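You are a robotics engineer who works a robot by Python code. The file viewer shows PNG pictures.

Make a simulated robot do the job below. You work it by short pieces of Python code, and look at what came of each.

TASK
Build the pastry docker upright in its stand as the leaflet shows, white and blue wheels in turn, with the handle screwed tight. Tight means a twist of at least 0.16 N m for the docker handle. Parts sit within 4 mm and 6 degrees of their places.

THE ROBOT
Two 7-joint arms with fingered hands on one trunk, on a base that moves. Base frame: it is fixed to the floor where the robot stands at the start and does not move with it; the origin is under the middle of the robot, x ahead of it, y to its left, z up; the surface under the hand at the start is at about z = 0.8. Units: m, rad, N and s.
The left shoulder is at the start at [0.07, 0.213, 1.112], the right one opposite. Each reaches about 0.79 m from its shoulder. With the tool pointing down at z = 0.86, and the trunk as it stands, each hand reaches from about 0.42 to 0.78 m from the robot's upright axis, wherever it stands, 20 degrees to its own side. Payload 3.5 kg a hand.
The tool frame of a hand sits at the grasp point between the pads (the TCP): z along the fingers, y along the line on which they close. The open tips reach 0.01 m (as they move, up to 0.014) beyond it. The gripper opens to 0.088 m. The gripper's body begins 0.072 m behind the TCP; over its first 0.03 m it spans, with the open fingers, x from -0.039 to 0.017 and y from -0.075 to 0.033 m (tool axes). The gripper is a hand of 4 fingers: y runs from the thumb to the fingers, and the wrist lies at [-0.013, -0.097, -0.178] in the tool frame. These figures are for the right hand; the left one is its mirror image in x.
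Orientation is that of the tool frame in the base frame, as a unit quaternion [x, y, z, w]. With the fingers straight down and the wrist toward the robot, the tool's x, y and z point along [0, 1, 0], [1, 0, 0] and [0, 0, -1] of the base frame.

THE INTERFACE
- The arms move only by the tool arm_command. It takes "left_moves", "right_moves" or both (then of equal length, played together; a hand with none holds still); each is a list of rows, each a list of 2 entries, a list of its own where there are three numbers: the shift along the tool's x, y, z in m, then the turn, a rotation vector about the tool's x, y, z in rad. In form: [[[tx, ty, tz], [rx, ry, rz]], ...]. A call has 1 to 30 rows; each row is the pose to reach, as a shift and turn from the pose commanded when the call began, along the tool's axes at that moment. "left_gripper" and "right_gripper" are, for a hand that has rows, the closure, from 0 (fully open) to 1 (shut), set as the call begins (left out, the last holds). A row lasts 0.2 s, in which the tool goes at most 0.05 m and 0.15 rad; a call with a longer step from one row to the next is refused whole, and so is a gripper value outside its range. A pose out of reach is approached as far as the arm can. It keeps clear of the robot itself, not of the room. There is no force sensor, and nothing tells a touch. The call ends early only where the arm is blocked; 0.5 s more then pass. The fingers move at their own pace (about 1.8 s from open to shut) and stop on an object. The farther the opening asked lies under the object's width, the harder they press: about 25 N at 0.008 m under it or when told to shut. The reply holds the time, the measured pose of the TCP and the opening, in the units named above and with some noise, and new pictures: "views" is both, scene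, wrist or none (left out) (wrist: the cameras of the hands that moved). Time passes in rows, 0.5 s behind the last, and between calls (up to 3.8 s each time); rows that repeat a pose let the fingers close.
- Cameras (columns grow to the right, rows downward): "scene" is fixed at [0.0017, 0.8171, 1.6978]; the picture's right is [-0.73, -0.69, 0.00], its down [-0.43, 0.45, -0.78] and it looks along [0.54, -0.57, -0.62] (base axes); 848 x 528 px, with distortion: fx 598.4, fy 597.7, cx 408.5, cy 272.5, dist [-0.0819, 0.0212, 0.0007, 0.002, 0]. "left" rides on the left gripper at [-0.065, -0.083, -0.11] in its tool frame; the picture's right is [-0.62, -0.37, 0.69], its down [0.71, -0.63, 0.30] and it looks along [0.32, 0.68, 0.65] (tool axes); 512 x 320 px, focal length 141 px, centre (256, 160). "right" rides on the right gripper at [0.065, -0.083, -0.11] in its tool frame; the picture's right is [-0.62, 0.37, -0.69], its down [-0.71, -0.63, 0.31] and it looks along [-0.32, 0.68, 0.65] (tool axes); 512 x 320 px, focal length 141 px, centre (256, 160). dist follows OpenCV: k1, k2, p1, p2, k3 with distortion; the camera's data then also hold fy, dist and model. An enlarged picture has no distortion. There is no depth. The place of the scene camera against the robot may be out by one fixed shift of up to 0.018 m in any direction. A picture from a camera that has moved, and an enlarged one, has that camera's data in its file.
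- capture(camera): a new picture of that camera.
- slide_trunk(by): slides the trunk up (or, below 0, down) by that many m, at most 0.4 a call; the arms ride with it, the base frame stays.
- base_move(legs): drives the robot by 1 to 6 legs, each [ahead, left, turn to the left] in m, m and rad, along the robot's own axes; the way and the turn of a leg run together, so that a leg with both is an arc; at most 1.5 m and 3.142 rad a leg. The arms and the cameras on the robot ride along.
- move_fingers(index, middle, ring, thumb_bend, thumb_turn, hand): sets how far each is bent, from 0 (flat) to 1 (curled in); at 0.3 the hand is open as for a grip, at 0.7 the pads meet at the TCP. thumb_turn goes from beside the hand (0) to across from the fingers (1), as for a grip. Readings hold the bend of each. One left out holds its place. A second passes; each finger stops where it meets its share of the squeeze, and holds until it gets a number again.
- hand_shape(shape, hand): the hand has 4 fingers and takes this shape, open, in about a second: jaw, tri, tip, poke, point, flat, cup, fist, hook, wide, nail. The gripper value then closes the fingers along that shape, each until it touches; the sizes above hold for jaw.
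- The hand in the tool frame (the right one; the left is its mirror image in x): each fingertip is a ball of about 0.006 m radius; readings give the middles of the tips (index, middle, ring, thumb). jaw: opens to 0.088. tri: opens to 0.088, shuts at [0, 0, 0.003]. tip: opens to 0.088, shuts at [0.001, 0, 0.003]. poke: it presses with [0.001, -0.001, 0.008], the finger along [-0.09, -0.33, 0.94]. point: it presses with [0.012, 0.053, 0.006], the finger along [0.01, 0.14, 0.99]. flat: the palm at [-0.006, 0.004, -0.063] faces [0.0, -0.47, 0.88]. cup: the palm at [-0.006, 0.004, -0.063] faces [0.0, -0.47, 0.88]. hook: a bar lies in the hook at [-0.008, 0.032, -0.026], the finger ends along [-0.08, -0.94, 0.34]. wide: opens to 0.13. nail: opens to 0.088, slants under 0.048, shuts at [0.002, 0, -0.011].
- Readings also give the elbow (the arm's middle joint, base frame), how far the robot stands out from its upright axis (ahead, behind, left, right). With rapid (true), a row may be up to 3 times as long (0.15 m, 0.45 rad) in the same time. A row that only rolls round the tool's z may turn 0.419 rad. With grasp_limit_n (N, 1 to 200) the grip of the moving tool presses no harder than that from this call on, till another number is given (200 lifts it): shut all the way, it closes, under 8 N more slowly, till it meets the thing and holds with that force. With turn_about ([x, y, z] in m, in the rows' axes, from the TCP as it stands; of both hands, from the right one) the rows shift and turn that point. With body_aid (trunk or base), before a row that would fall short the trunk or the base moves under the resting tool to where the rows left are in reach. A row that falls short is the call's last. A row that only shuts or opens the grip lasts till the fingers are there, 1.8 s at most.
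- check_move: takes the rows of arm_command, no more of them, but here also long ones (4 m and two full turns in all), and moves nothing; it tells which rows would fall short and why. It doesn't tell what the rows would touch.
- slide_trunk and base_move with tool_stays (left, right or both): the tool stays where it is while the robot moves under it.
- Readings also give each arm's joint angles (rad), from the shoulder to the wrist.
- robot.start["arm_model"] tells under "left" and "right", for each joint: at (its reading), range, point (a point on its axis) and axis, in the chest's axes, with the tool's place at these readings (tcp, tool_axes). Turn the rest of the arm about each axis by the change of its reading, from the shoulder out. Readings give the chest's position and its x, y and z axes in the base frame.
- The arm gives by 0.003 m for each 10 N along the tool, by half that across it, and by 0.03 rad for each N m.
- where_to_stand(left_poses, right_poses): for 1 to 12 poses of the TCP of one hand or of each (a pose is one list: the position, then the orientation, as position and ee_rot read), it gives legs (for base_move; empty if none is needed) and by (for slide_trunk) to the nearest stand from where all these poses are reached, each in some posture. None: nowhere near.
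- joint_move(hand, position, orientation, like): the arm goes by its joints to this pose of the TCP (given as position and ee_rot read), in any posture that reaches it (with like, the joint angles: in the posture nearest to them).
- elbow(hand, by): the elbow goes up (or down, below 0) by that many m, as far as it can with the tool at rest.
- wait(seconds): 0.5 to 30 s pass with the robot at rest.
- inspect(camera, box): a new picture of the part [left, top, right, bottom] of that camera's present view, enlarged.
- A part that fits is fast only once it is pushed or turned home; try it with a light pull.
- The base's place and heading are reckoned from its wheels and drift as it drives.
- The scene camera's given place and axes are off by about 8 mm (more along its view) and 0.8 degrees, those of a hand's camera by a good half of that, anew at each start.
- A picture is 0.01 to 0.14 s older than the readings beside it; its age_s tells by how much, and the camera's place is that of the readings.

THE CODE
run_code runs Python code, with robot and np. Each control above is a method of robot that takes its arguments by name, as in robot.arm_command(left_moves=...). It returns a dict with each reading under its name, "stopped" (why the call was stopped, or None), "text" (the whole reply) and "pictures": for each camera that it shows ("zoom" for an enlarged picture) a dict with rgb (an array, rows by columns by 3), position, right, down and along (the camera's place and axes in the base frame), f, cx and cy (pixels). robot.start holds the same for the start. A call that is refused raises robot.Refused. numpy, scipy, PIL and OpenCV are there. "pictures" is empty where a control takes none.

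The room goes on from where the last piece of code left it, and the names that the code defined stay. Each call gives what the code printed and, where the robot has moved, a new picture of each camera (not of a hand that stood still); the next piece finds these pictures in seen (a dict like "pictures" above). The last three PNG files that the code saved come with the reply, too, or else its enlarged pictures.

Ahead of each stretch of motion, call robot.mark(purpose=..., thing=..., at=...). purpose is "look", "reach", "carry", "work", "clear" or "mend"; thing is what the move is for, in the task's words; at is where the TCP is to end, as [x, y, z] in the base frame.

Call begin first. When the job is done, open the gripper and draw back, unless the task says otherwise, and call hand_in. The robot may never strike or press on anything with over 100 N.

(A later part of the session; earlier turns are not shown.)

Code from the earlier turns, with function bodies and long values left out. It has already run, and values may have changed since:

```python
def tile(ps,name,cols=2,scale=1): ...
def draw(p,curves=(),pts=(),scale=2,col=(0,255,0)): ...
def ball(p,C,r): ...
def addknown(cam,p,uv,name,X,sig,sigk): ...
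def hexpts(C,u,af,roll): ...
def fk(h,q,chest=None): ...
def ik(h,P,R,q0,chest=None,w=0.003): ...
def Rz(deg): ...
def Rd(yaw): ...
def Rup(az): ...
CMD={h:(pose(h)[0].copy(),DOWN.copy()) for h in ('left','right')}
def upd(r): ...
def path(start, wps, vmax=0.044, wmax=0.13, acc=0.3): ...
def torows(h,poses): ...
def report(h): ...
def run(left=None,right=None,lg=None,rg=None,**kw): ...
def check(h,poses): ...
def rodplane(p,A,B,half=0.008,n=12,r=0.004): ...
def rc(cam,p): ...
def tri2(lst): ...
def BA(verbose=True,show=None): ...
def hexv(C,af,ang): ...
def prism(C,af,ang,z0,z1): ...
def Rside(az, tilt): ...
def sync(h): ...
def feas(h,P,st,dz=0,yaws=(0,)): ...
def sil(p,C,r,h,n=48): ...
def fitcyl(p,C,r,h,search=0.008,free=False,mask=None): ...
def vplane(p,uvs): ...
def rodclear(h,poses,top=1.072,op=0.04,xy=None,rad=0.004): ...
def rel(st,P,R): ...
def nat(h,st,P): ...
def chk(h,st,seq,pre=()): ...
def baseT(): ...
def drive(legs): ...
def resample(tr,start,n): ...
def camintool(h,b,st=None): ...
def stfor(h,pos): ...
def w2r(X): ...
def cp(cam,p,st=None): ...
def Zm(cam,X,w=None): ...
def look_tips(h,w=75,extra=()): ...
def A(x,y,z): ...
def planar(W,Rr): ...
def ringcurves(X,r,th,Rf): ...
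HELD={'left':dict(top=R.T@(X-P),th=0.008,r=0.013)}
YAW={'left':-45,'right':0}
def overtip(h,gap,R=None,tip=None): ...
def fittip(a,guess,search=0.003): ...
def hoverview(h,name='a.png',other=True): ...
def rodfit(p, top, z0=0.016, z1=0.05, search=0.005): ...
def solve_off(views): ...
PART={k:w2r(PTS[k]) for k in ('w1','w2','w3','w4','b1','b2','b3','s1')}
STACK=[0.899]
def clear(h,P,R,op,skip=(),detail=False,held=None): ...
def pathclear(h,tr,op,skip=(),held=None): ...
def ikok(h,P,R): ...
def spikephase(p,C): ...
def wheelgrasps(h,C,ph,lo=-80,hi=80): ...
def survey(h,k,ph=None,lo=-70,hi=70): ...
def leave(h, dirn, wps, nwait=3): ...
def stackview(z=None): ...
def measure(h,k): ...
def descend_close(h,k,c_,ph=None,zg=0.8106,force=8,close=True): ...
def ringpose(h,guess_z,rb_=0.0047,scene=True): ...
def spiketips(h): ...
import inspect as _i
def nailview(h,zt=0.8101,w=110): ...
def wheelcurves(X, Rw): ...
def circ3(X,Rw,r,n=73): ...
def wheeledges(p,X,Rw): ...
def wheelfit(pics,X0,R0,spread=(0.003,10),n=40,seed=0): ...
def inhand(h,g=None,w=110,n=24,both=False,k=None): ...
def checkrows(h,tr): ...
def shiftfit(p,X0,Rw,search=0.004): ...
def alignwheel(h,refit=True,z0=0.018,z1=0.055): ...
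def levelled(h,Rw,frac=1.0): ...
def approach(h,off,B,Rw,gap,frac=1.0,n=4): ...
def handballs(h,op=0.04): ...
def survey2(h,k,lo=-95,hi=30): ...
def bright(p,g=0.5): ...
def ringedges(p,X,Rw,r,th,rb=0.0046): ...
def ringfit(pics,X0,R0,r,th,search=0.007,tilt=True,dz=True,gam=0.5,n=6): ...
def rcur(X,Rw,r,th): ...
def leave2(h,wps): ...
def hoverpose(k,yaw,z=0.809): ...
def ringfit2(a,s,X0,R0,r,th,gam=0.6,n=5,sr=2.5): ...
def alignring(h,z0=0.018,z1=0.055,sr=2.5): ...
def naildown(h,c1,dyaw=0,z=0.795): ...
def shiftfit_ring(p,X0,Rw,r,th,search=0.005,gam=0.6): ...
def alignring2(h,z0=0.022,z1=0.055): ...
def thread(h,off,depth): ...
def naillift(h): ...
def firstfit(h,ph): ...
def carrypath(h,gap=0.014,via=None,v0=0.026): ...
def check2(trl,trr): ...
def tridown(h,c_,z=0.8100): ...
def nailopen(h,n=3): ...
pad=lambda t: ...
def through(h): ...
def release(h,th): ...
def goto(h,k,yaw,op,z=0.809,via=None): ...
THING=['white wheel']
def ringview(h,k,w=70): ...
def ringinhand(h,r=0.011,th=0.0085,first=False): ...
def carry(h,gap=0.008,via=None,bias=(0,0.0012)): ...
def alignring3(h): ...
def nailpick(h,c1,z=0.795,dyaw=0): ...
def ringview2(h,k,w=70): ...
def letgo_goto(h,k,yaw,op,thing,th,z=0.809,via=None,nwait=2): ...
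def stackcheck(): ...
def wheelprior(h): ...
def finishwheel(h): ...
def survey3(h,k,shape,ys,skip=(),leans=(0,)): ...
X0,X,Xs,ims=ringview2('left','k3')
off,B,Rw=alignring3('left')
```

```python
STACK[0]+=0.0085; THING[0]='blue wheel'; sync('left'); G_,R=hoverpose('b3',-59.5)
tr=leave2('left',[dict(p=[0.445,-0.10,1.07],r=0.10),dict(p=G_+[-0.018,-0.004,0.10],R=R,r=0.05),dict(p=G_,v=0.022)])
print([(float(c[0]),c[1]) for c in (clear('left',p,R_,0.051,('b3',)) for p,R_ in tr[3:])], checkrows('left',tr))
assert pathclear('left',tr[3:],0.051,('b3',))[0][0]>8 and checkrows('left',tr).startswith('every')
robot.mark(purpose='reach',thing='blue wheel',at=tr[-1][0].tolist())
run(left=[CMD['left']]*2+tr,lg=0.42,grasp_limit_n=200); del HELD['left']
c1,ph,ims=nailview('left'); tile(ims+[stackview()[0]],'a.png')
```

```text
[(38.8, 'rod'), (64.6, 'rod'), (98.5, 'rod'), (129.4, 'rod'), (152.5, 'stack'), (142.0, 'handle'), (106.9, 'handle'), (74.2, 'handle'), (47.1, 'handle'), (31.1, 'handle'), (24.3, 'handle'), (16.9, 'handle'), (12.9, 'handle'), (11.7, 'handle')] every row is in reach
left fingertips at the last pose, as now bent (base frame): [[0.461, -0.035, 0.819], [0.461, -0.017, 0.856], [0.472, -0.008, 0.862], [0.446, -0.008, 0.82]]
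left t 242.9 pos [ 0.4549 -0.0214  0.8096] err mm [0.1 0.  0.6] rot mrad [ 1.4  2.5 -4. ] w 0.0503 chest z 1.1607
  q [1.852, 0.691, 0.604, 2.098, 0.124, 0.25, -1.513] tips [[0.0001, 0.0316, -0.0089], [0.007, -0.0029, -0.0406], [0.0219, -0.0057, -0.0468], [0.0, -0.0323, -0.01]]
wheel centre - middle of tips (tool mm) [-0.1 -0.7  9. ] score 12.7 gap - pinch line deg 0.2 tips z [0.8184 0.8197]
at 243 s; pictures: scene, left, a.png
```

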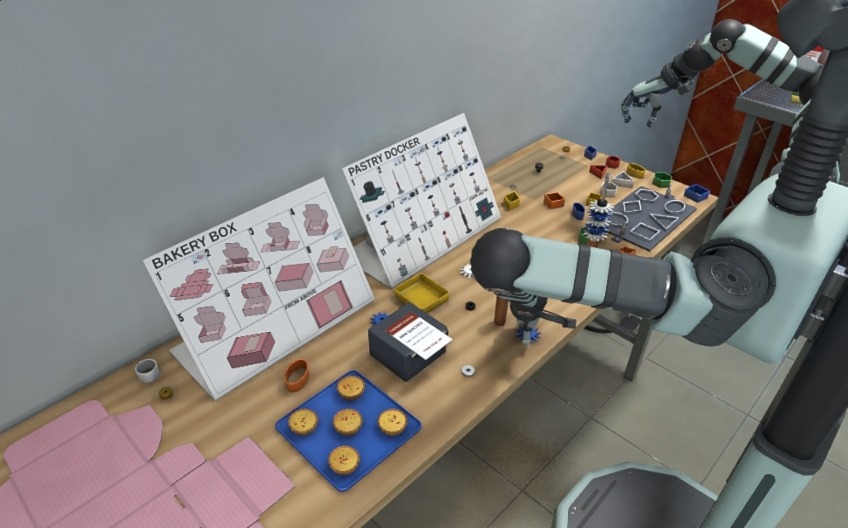

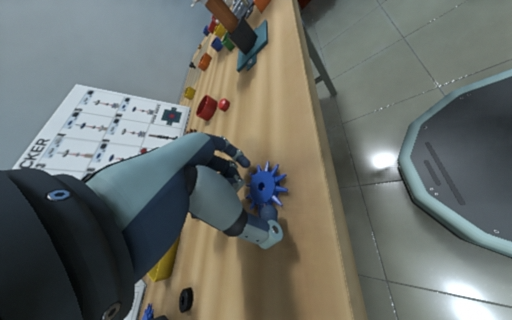

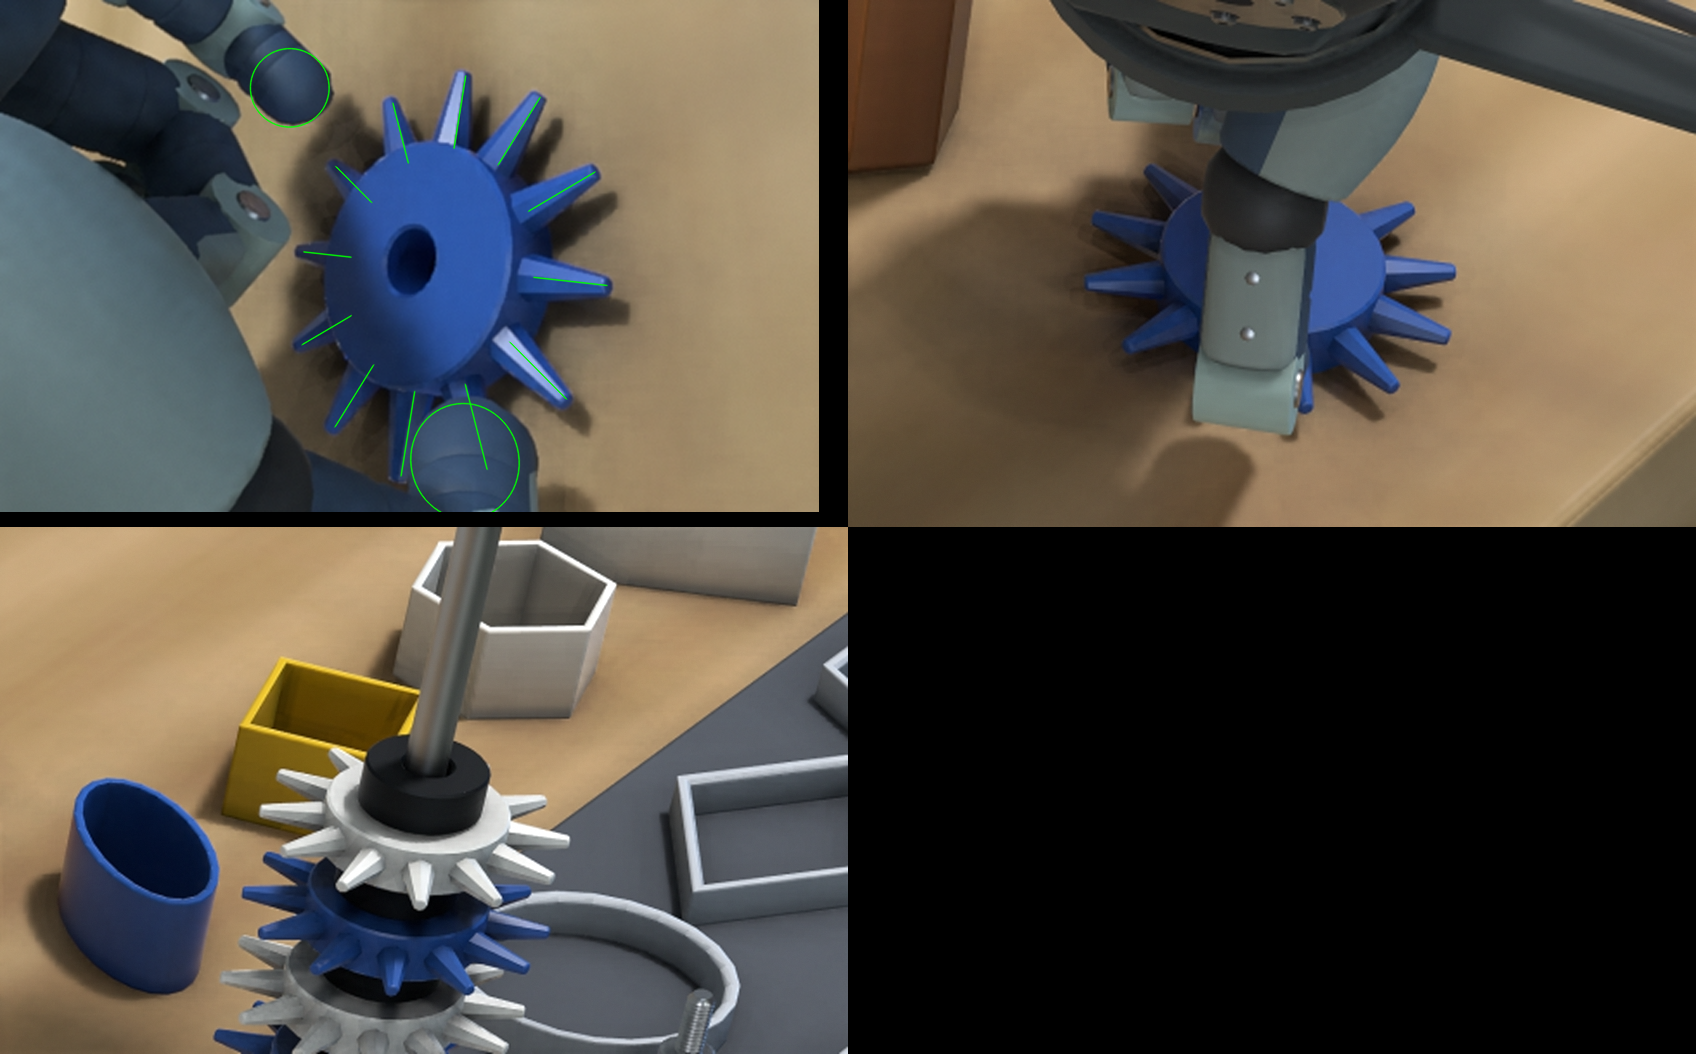

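```python
nailpick('left',c1)
a,X,Rw=firstfit('left',ph)
tile([draw(a,wheelcurves(X,Rw),[],1.6)],'a.png',1)
```

```text
left t 244.2 pos [ 0.4558 -0.0216  0.7965] err mm [ 1.5 -0.8  1.5] rot mrad [ 1.4  2.5 -4. ] w 0.05 chest z 1.1616
  q [1.815, 0.679, 0.599, 2.073, 0.096, 0.255, -1.532] tips [[-0.0003, 0.0308, -0.0103], [0.007, -0.0029, -0.0406], [0.0219, -0.0057, -0.0468], [0.0, -0.0323, -0.01]]
left t 245.7 pos [ 0.456  -0.0221  0.7974] err mm [ 1.7 -1.3  2.4] rot mrad [ 1.4  2.5 -4. ] w 0.0353 chest z 1.1622
  q [1.812, 0.681, 0.6, 2.072, 0.093, 0.257, -1.534] tips [[-0.0014, 0.0219, -0.0097], [0.007, -0.0029, -0.0406], [0.0219, -0.0057, -0.0468], [-0.0011, -0.0274, -0.0112]]
tips z [0.807  0.8087]
left t 247.5 pos [ 0.4562 -0.0211  0.8334] err mm [ 1.9 -0.3 -1.6] rot mrad [ 1.4  2.5 -4. ] w 0.0278 chest z 1.1627
  q [1.93, 0.721, 0.623, 2.149, 0.187, 0.225, -1.468] tips [[-0.003, 0.0126, -0.0084], [0.007, -0.0029, -0.0406], [0.0219, -0.0057, -0.0468], [-0.0015, -0.0326, -0.0091]]
left top in tool mm [-1.1 -6.1 -8.4] axis [ 0.058 -0.011 -0.998] score [np.float64(7.6), np.float64(7.6), np.float64(7.6)]
at 248 s; pictures: scene, left, a.png
```

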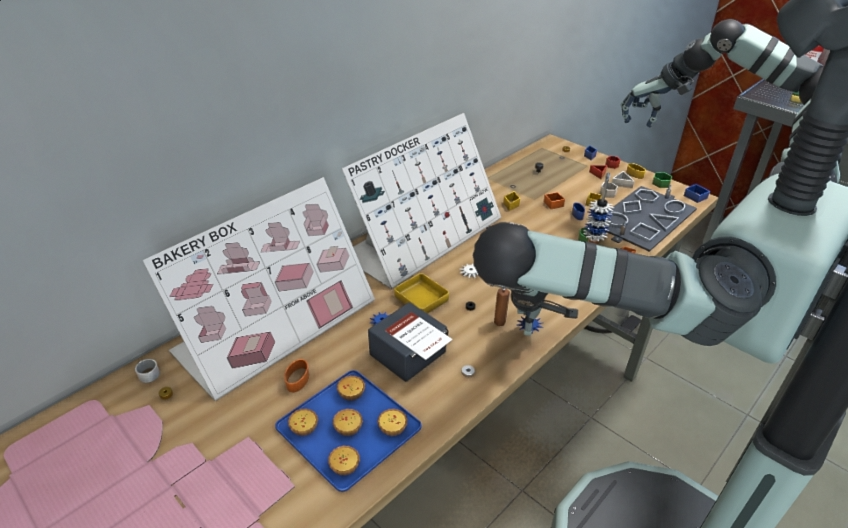

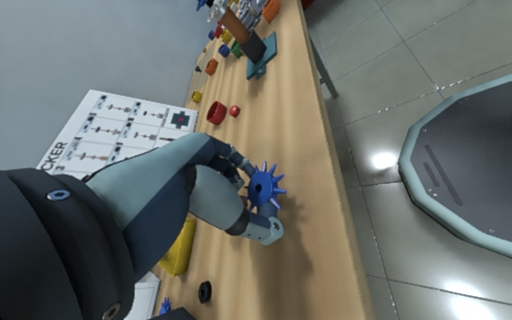

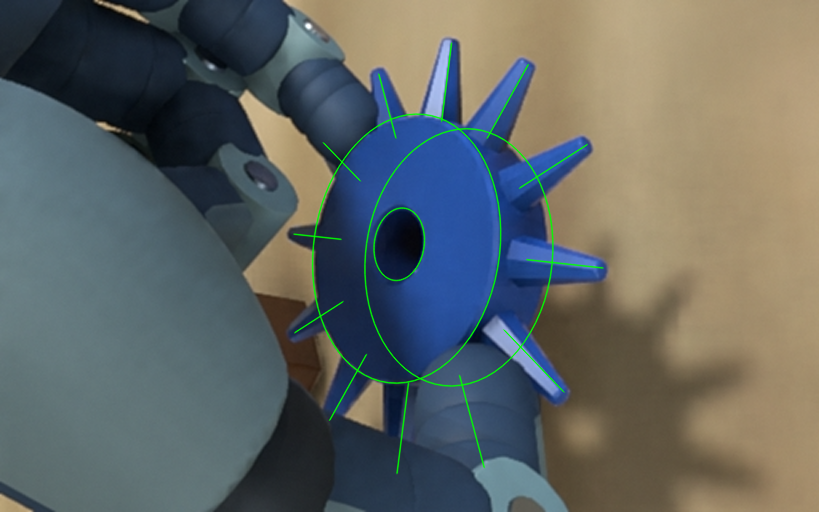

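```python
del PART['b3']
wheelprior('left'); YAW['left']=-42
carry('left',via=[0.445,-0.04,0.95],bias=(-0.0012,0.0015))
off,B,Rw=alignwheel('left')
```

```text
17 ((np.float64(13.5), 'handle'), 0) every row is in reach
left t 251.3 pos [ 0.4816 -0.3113  1.0802] err mm [-1.4 -1.2 -0.5] rot mrad [-0.6  3.2 -3.5] w 0.0289 chest z 1.1609
  q [2.464, -0.208, 1.131, 1.559, 0.653, -0.279, -0.284] tips [[-0.0032, 0.013, -0.0064], [0.006, -0.0028, -0.0476], [0.0209, -0.005, -0.0531], [-0.0013, -0.0313, -0.0091]]
left top in tool mm [-1.7 -8.2 -7.8] axis [ 0.031 -0.036 -0.999] score [np.float64(8.07), np.float64(8.06), np.float64(8.06)]
scene shift [-1.1  1.6] 6.76
rod hand 0.35 (0.0078000000000000005, 40) scene 0.25 (0.0078000000000000005, 40)
sideways mm [-0.45 -1.88] dirs [[-0.0, 1.0], [0.92, 0.39]]
bore bottom - shaft mm [-1.85 -0.46] gap 7.3 axis [0.003 0.023 1.   ]
at 251 s; pictures: scene, left, a.png
```

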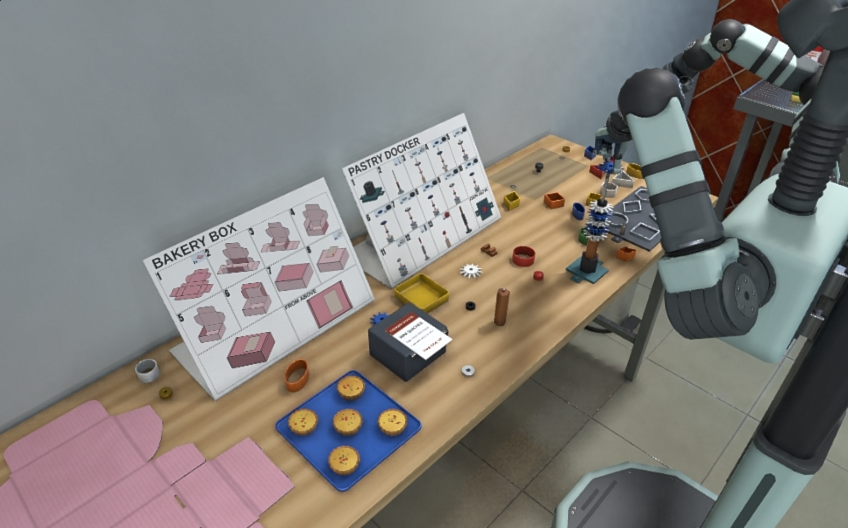

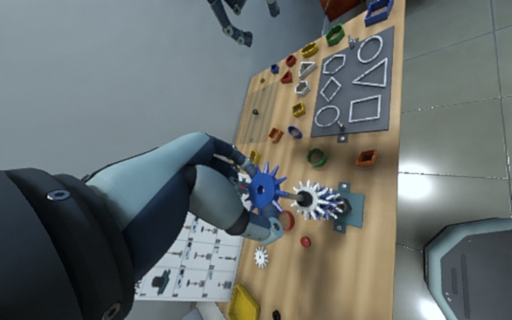

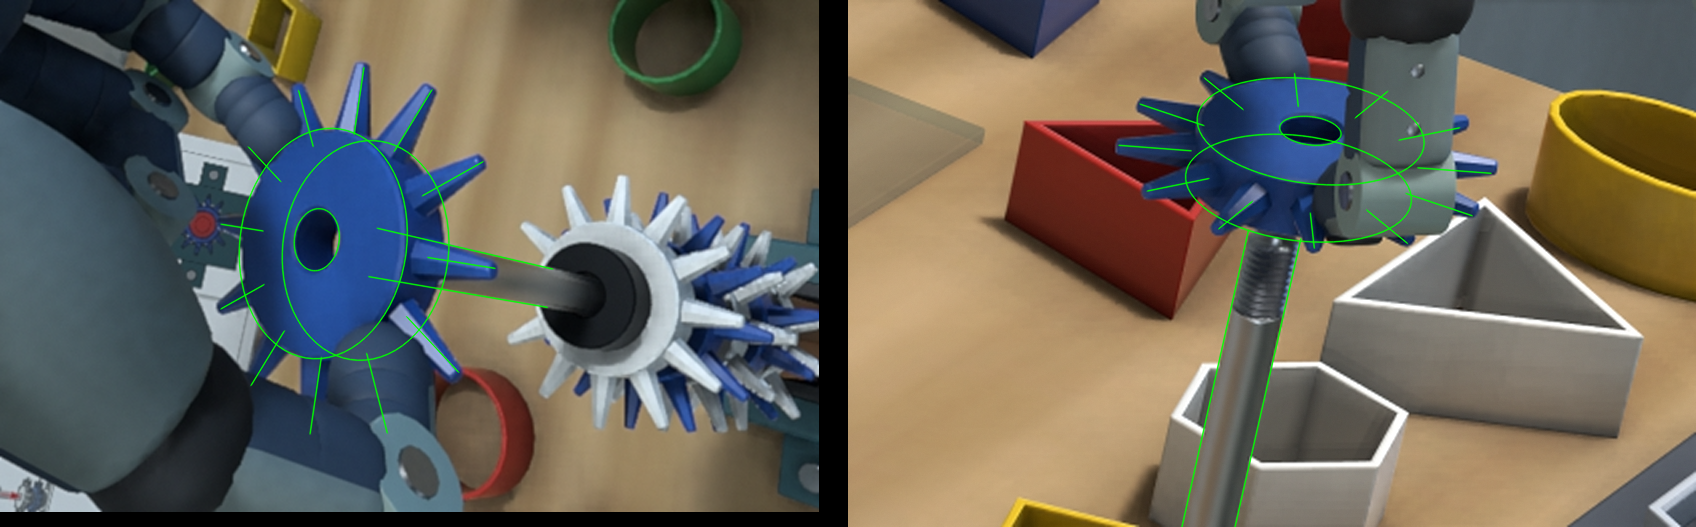

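```python
run(left=approach('left',off*0.9,B,Rw,0.001))
off,B,Rw=alignwheel('left')
if np.linalg.norm(off)<0.0016:
    run(left=thread('left',off*0.9,0.0145)); through('left')
survey3('left','k4','nail',(-85,-75,-68,-60))
```

```text
left t 252.1 pos [ 0.4843 -0.3104  1.0728] err mm [-0.3 -0.7 -1.6] rot mrad [ 1.8  4.4 -3.5] w 0.0289 chest z 1.1609
  q [2.461, -0.23, 1.119, 1.543, 0.658, -0.288, -0.291] tips [[-0.0032, 0.013, -0.0064], [0.006, -0.0028, -0.0476], [0.0209, -0.005, -0.0531], [-0.0013, -0.0313, -0.0091]]
left top in tool mm [-1.7 -8.2 -7.7] axis [ 0.036 -0.035 -0.999] score [np.float64(7.9), np.float64(7.9), np.float64(7.89)]
scene shift [0.4 2.3] 6.45
rod hand 1.1 (0.0077, 40) scene 0.25 (0.0078000000000000005, 40)
sideways mm [-0.27 -0.53] dirs [[-0.03, 1.0], [0.92, 0.39]]
bore bottom - shaft mm [-0.45 -0.28] gap -0.2 axis [0.005 0.    1.   ]
left t 253.7 pos [ 0.484  -0.31    1.0617] err mm [-1.1 -0.6  1.8] rot mrad [-0.   3.6 -5.4] w 0.0289 chest z 1.162
  q [2.424, -0.229, 1.122, 1.562, 0.67, -0.241, -0.297] tips [[-0.0032, 0.013, -0.0064], [0.006, -0.0028, -0.0476], [0.0209, -0.005, -0.0531], [-0.0013, -0.0313, -0.0091]]
   left nail k4 yaw -85 20.5 tray ik 0.2
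   left nail k4 yaw -75 19.0 tray ik 0.1
   left nail k4 yaw -68 14.9 tray ik 0.1
   left nail k4 yaw -60 10.8 tray ik 0.1
at 254 s; pictures: scene, left, a.png
```

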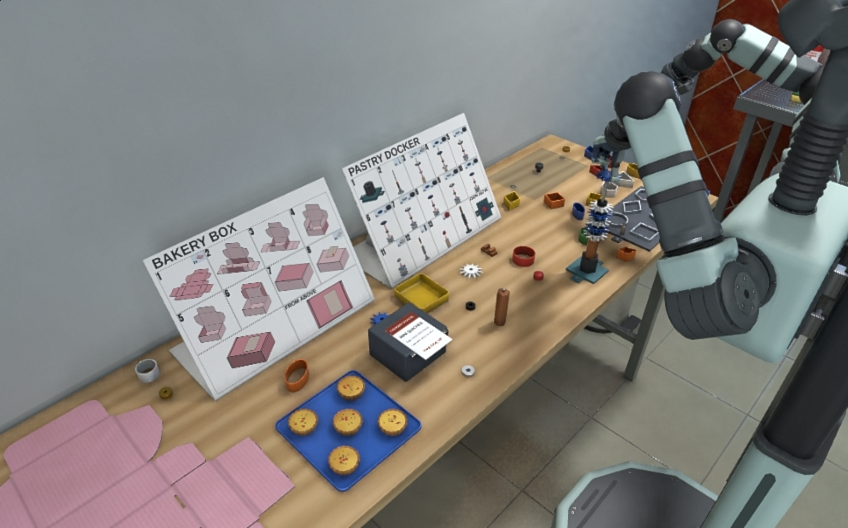

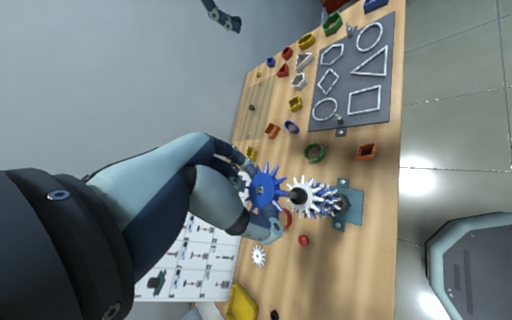

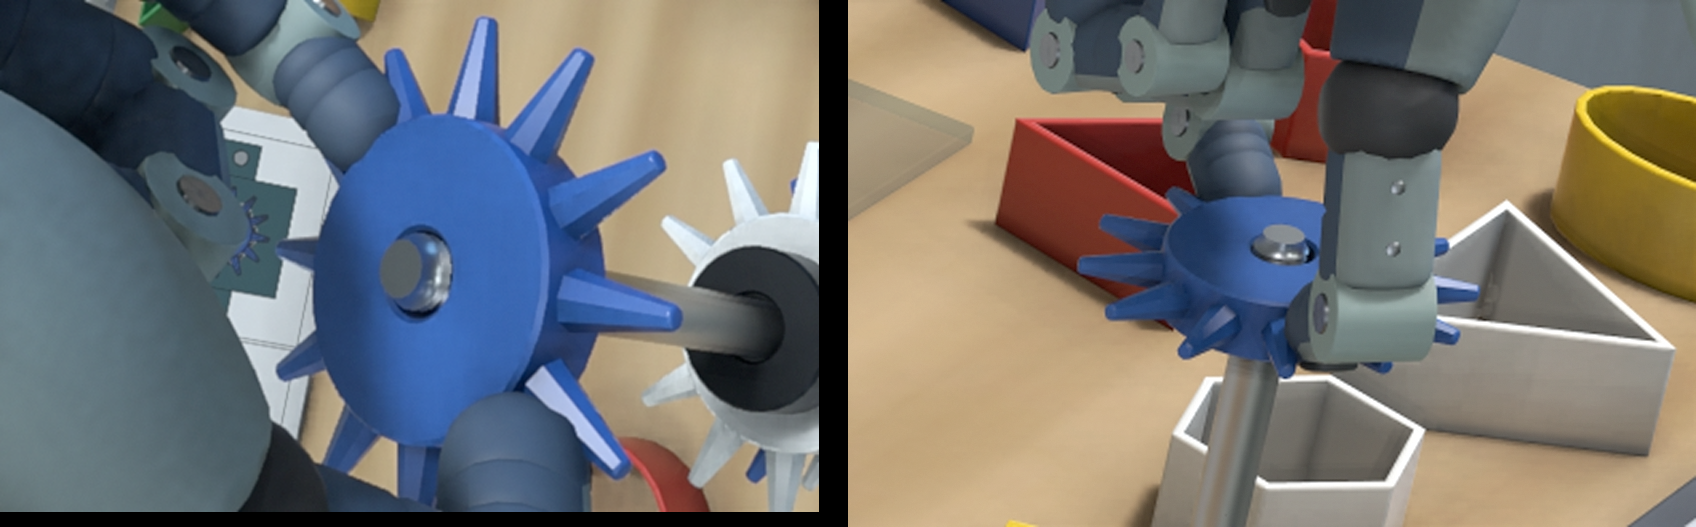

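```python
release('left',0.010)
s2,_=stackview()
THING[0]='spacer'; sync('left'); G_,R=hoverpose('k4',-72)
tr=leave2('left',[dict(p=[0.58,-0.06,1.08],R=Rd(-62),r=0.10),dict(p=G_+[0,0,0.13],R=R,r=0.05),dict(p=G_,v=0.024)])
print([(float(c[0]),c[1]) for c in (clear('left',p,R_,0.034,('k4',)) for p,R_ in tr[3:])], checkrows('left',tr))
assert pathclear('left',tr[3:],0.034,('k4',))[0][0]>8 and checkrows('left',tr).startswith('every')
robot.mark(purpose='reach',thing='spacer',at=tr[-1][0].tolist())
run(left=tr,lg=0.62)
X0,X,Xs,ims=ringview2('left','k4'); tile(ims+[s2],'a.png')
```

```text
left t 254.8 pos [ 0.48   -0.3073  1.061 ] err mm [-1.4 -1.2  0.9] rot mrad [-0.   3.6 -5.4] w 0.0558 chest z 1.1621
  q [2.429, -0.218, 1.126, 1.583, 0.672, -0.234, -0.291] tips [[-0.0007, 0.0354, -0.0058], [0.0068, -0.0031, -0.0399], [0.021, -0.0058, -0.0463], [-0.0001, -0.0363, -0.0074]]
[(56.4, 'rod'), (87.8, 'rod'), (123.9, 'rod'), (160.6, 'rod'), (185.7, 'handle'), (160.5, 'handle'), (128.1, 'handle'), (95.2, 'handle'), (71.7, 'handle'), (59.2, 'handle'), (56.5, 'handle'), (54.6, 'handle'), (41.1, 'tray'), (25.7, 'tray'), (21.3, 'tray')] every row is in reach
left fingertips at the last pose, as now bent (base frame): [[0.613, -0.04, 0.815], [0.608, -0.002, 0.849], [0.62, 0.006, 0.855], [0.591, 0.027, 0.816]]
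left t 259.1 pos [ 0.6002 -0.007   0.811 ] err mm [-1.2  0.3  2. ] rot mrad [ 1.3  4.3 -2.9] w 0.033 chest z 1.1605
  q [1.777, 0.443, 0.583, 1.382, 0.017, -0.417, -1.566] tips [[-0.001, 0.0229, -0.0098], [0.0068, -0.0031, -0.0399], [0.0213, -0.0062, -0.0479], [-0.0019, -0.0227, -0.0104]]
[(-5, np.float64(5.27)), (-4, np.float64(5.48)), (-3, np.float64(5.74)), (-2, np.float64(6.03)), (-1, np.float64(6.37)), (0, np.float64(6.74)), (1, np.float64(6.99)), (2, np.float64(7.11)), (3, np.float64(7.1)), (4, np.float64(6.95)), (5, np.float64(6.7))]
plane [ 2.6 -0.2 12.3] size [ 1.5 -1.7 10.3] scene [ 2.5  0.7 12.3] [5.72, 5.72]
at 259 s; pictures: scene, left, a.png
```

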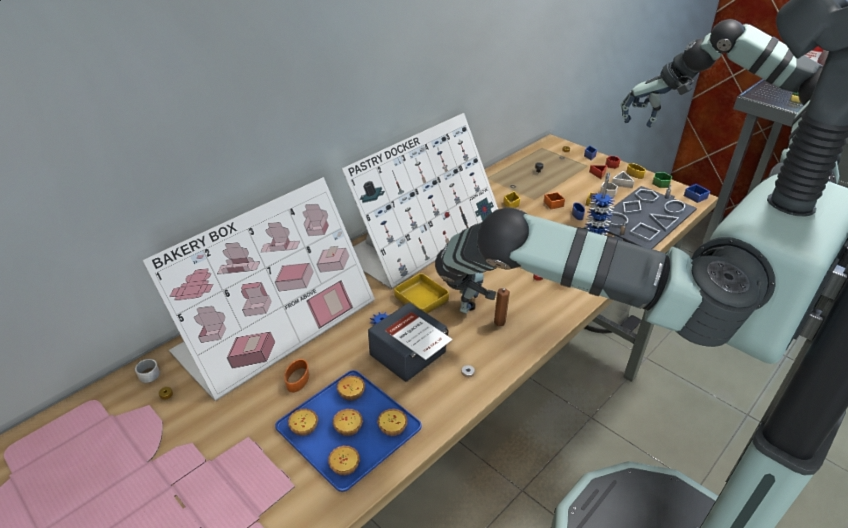

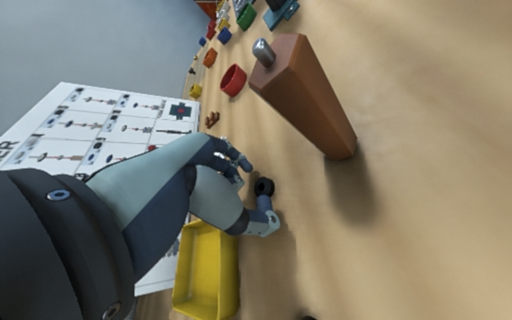

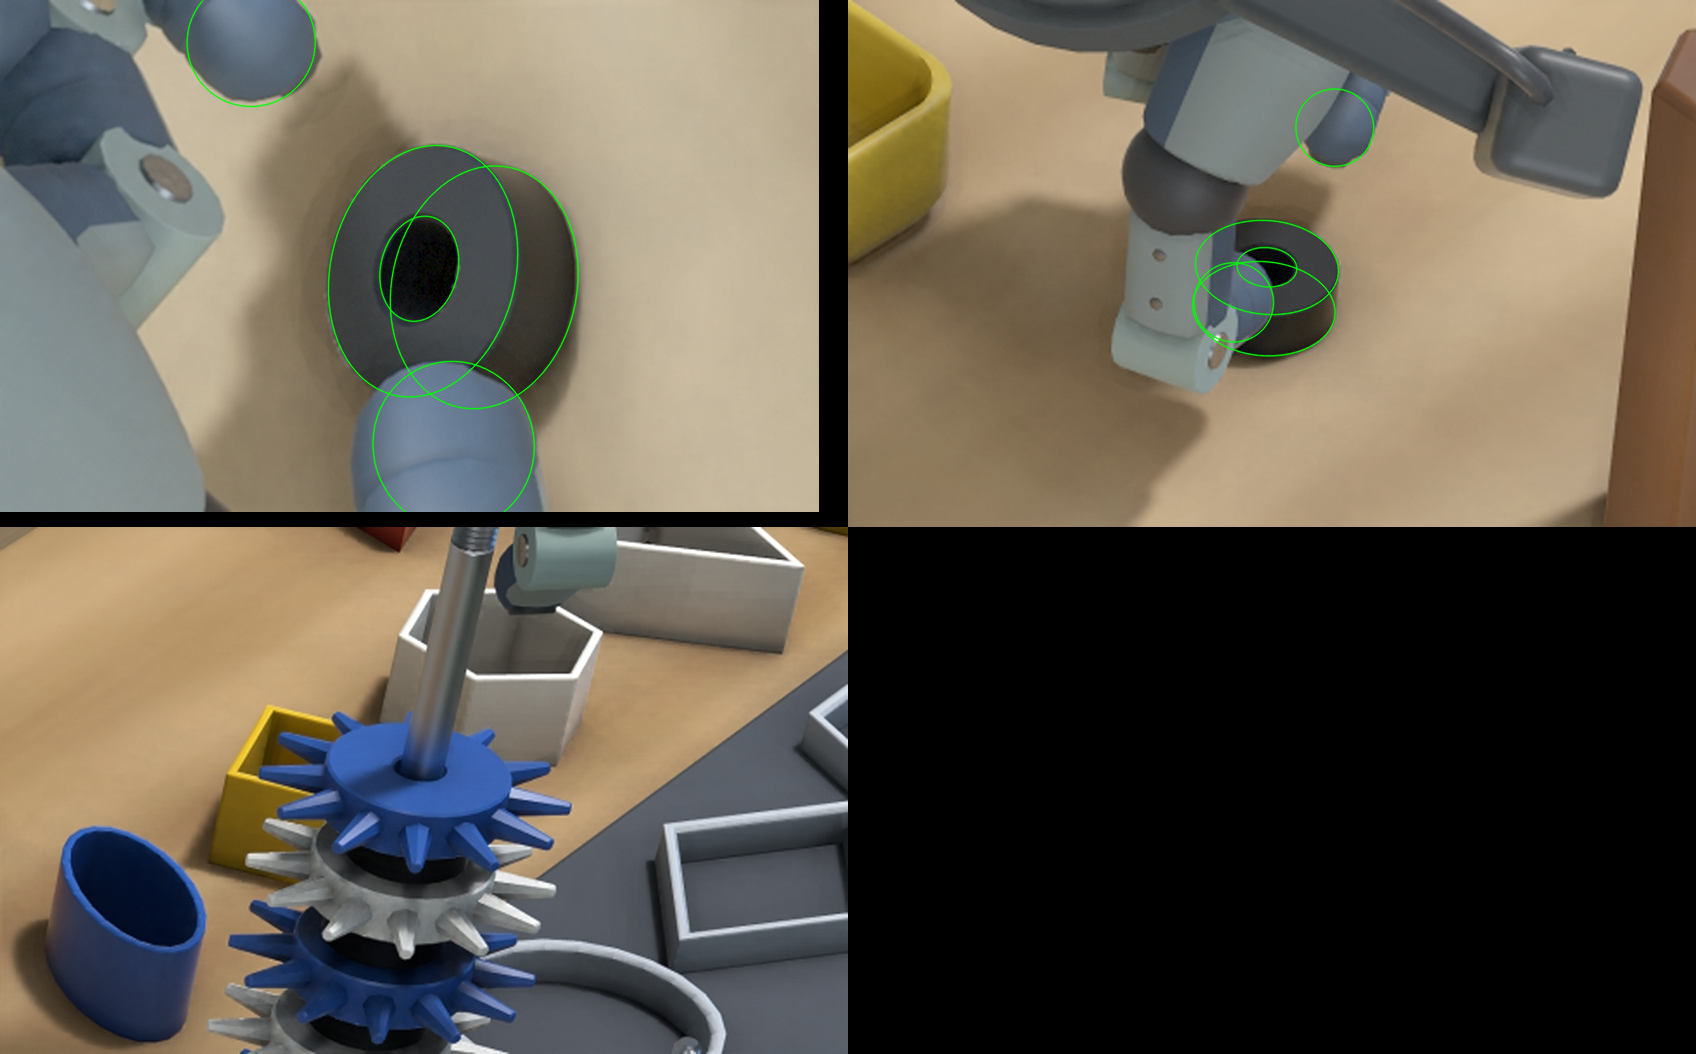

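```python
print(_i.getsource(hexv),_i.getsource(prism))
C=PART['handle']; HA=Zm('left',C-[0,0,0.035],220); HA2=Zm('left',C,110); HS=Zm('scene',C-[0,0,0.045],90)
nailpick('left',(X+X0)/2,z=0.7955)
tile(ringinhand('left',first=True),'a.png'); tile([draw(HA,[],[],1.6),HS,draw(HA2,[],[],1.6)],'b.png')
```

```text
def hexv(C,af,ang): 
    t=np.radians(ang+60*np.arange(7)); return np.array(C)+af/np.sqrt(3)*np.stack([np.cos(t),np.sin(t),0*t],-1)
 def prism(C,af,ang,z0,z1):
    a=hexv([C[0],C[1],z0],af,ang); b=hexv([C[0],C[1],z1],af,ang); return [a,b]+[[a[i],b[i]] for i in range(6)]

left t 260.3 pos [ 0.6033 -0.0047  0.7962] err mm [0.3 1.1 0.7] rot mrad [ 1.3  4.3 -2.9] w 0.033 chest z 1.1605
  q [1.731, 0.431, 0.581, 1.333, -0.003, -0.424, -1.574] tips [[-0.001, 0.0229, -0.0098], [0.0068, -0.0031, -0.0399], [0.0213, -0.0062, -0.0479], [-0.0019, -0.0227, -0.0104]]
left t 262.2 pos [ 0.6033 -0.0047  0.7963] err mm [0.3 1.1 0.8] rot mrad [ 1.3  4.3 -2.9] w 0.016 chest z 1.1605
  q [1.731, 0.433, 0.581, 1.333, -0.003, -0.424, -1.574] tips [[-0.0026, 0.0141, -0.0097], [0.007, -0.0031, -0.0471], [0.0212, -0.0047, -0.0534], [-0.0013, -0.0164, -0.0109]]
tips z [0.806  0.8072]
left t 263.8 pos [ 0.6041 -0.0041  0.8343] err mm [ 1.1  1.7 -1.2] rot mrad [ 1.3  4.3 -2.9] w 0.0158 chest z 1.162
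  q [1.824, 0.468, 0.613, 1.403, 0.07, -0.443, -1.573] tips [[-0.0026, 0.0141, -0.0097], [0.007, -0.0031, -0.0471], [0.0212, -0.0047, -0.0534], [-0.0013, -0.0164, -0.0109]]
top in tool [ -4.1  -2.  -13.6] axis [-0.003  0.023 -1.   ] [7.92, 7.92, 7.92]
at 264 s; pictures: scene, left, a.png, b.png
```

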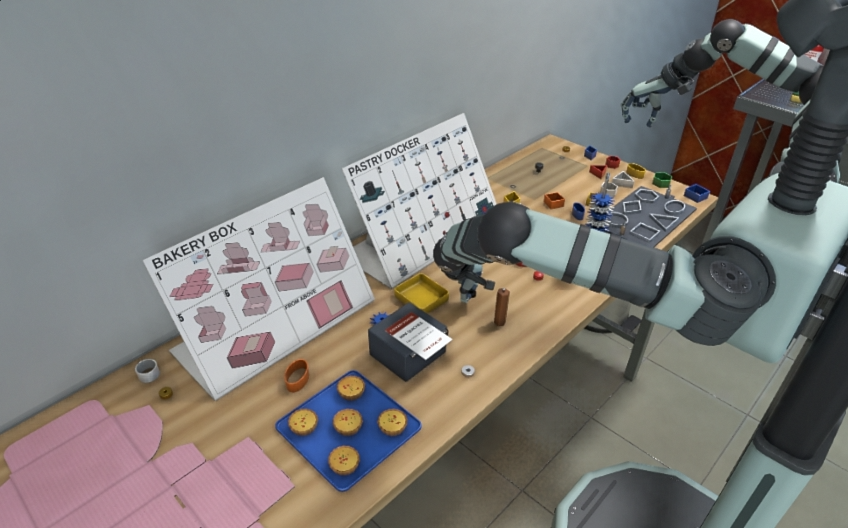

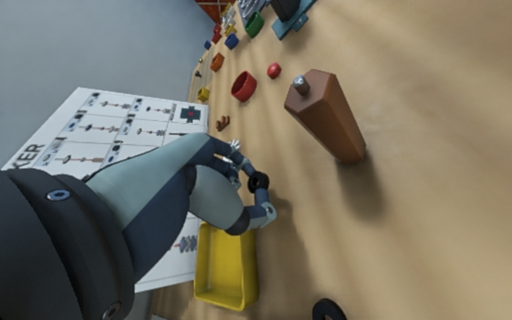

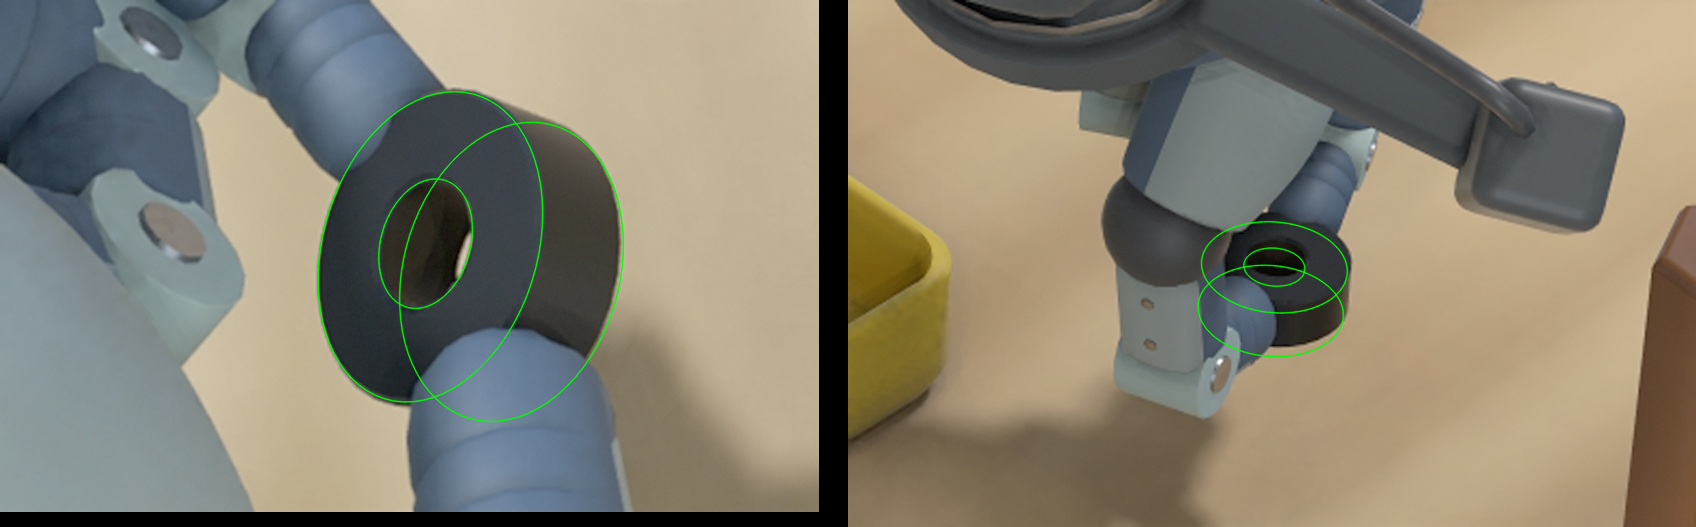

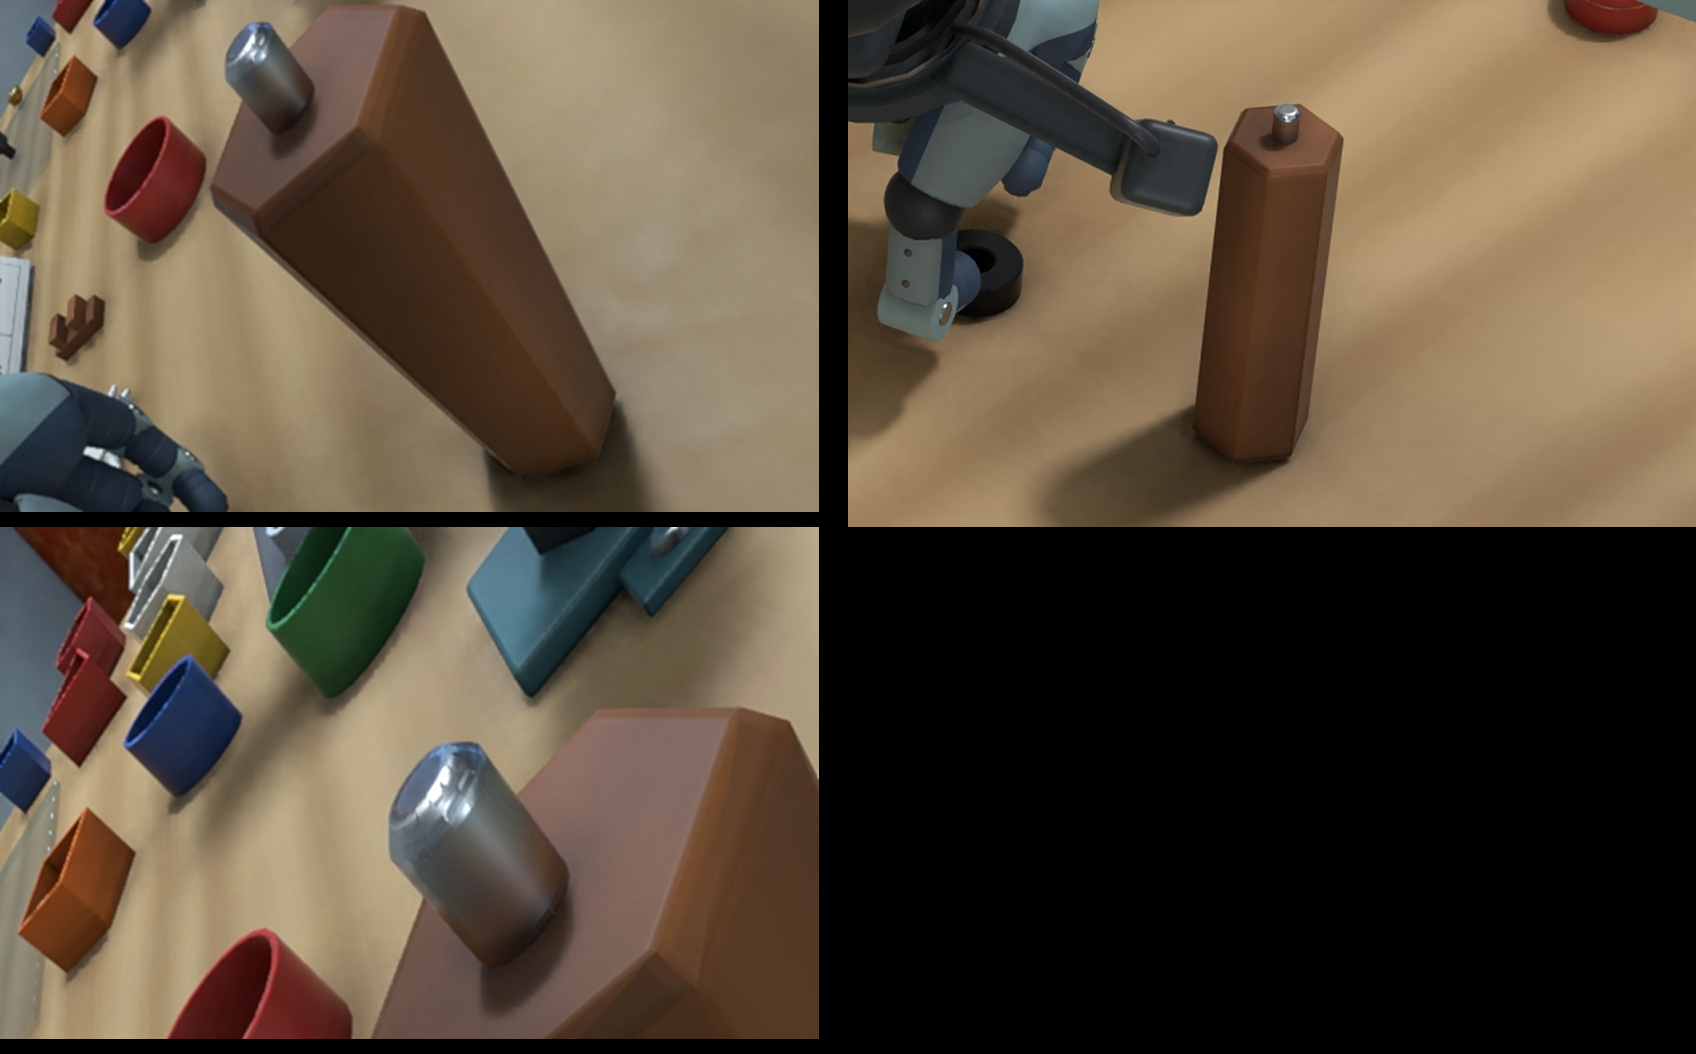

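```python
del PART['k4']
YAW['left']=-36
carry('left',via=[0.603,-0.008,0.95],bias=(-0.0014,0.0012))
off,B,Rw=alignring3('left')
```

```text
18 ((np.float64(18.7), 'rod'), 14) every row is in reach
left t 267.7 pos [ 0.4797 -0.3057  1.0752] err mm [-0.5 -1.6  1.4] rot mrad [0. 0. 0.] w 0.0167 chest z 1.1605
  q [2.461, -0.204, 1.159, 1.611, 0.723, -0.202, -0.171] tips [[-0.0027, 0.0131, -0.0109], [0.007, -0.0031, -0.0471], [0.0212, -0.004, -0.0543], [-0.0017, -0.0159, -0.0112]]
top in tool [ -4.1  -2.2 -14.1] axis [ 0.002 -0.007 -1.   ] [8.24, 8.24, 8.24]
hand shift [0.1 0. ] 7.8 scene shift [-2.   0.1] 5.89
rod hand 0.85 (0.0079, 40) scene 0.2 (0.0078000000000000005, 40)
sideways mm [-1.26 -0.04] dirs [[-0.04, 1.0], [0.92, 0.39]]
bore bottom - shaft mm [ 0.48 -1.24] gap by readings 9.9 by scene 10.0 axis [-0.005  0.006  1.   ]
at 268 s; pictures: scene, left, a.png
```

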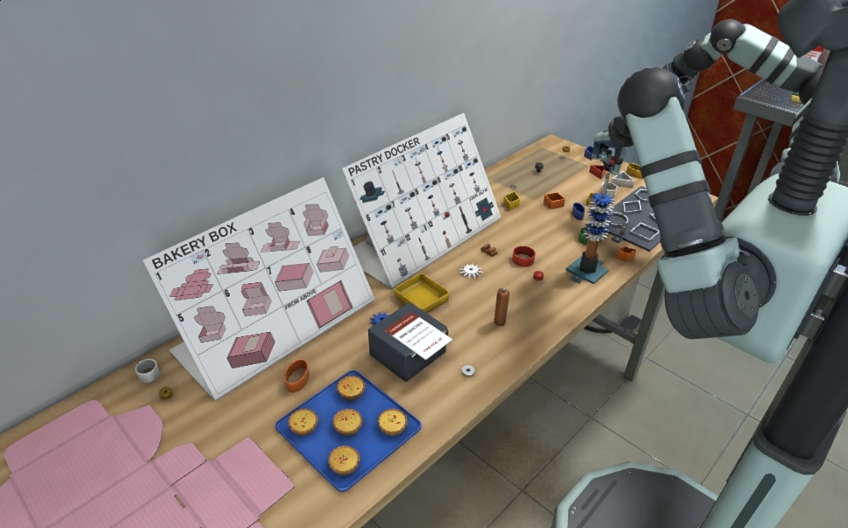

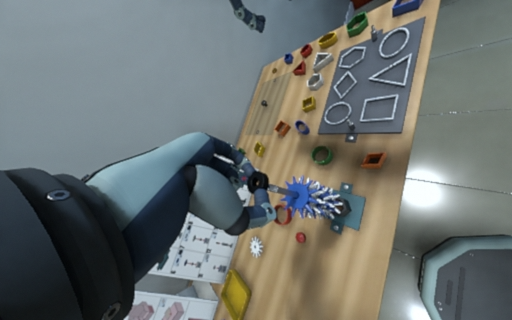

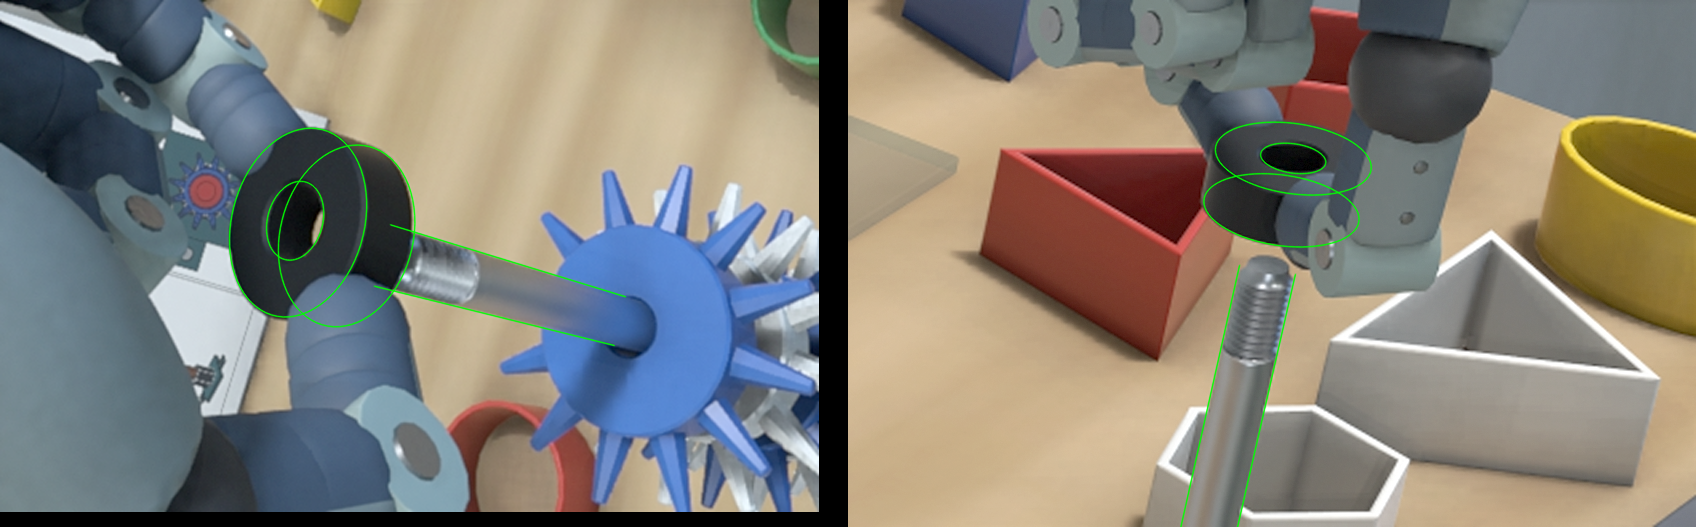

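```python
run(left=thread('left',off*0.9,0.021)); through('left')
```

```text
left t 269.8 pos [ 0.4797 -0.304   1.0529] err mm [-0.  -1.   0.1] rot mrad [0. 0. 0.] w 0.0167 chest z 1.1605
  q [2.429, -0.215, 1.138, 1.642, 0.709, -0.147, -0.155] tips [[-0.0027, 0.0131, -0.0109], [0.007, -0.0031, -0.0471], [0.0212, -0.004, -0.0543], [-0.0019, -0.0157, -0.0114]]
at 270 s; pictures: scene, left, a.png
```

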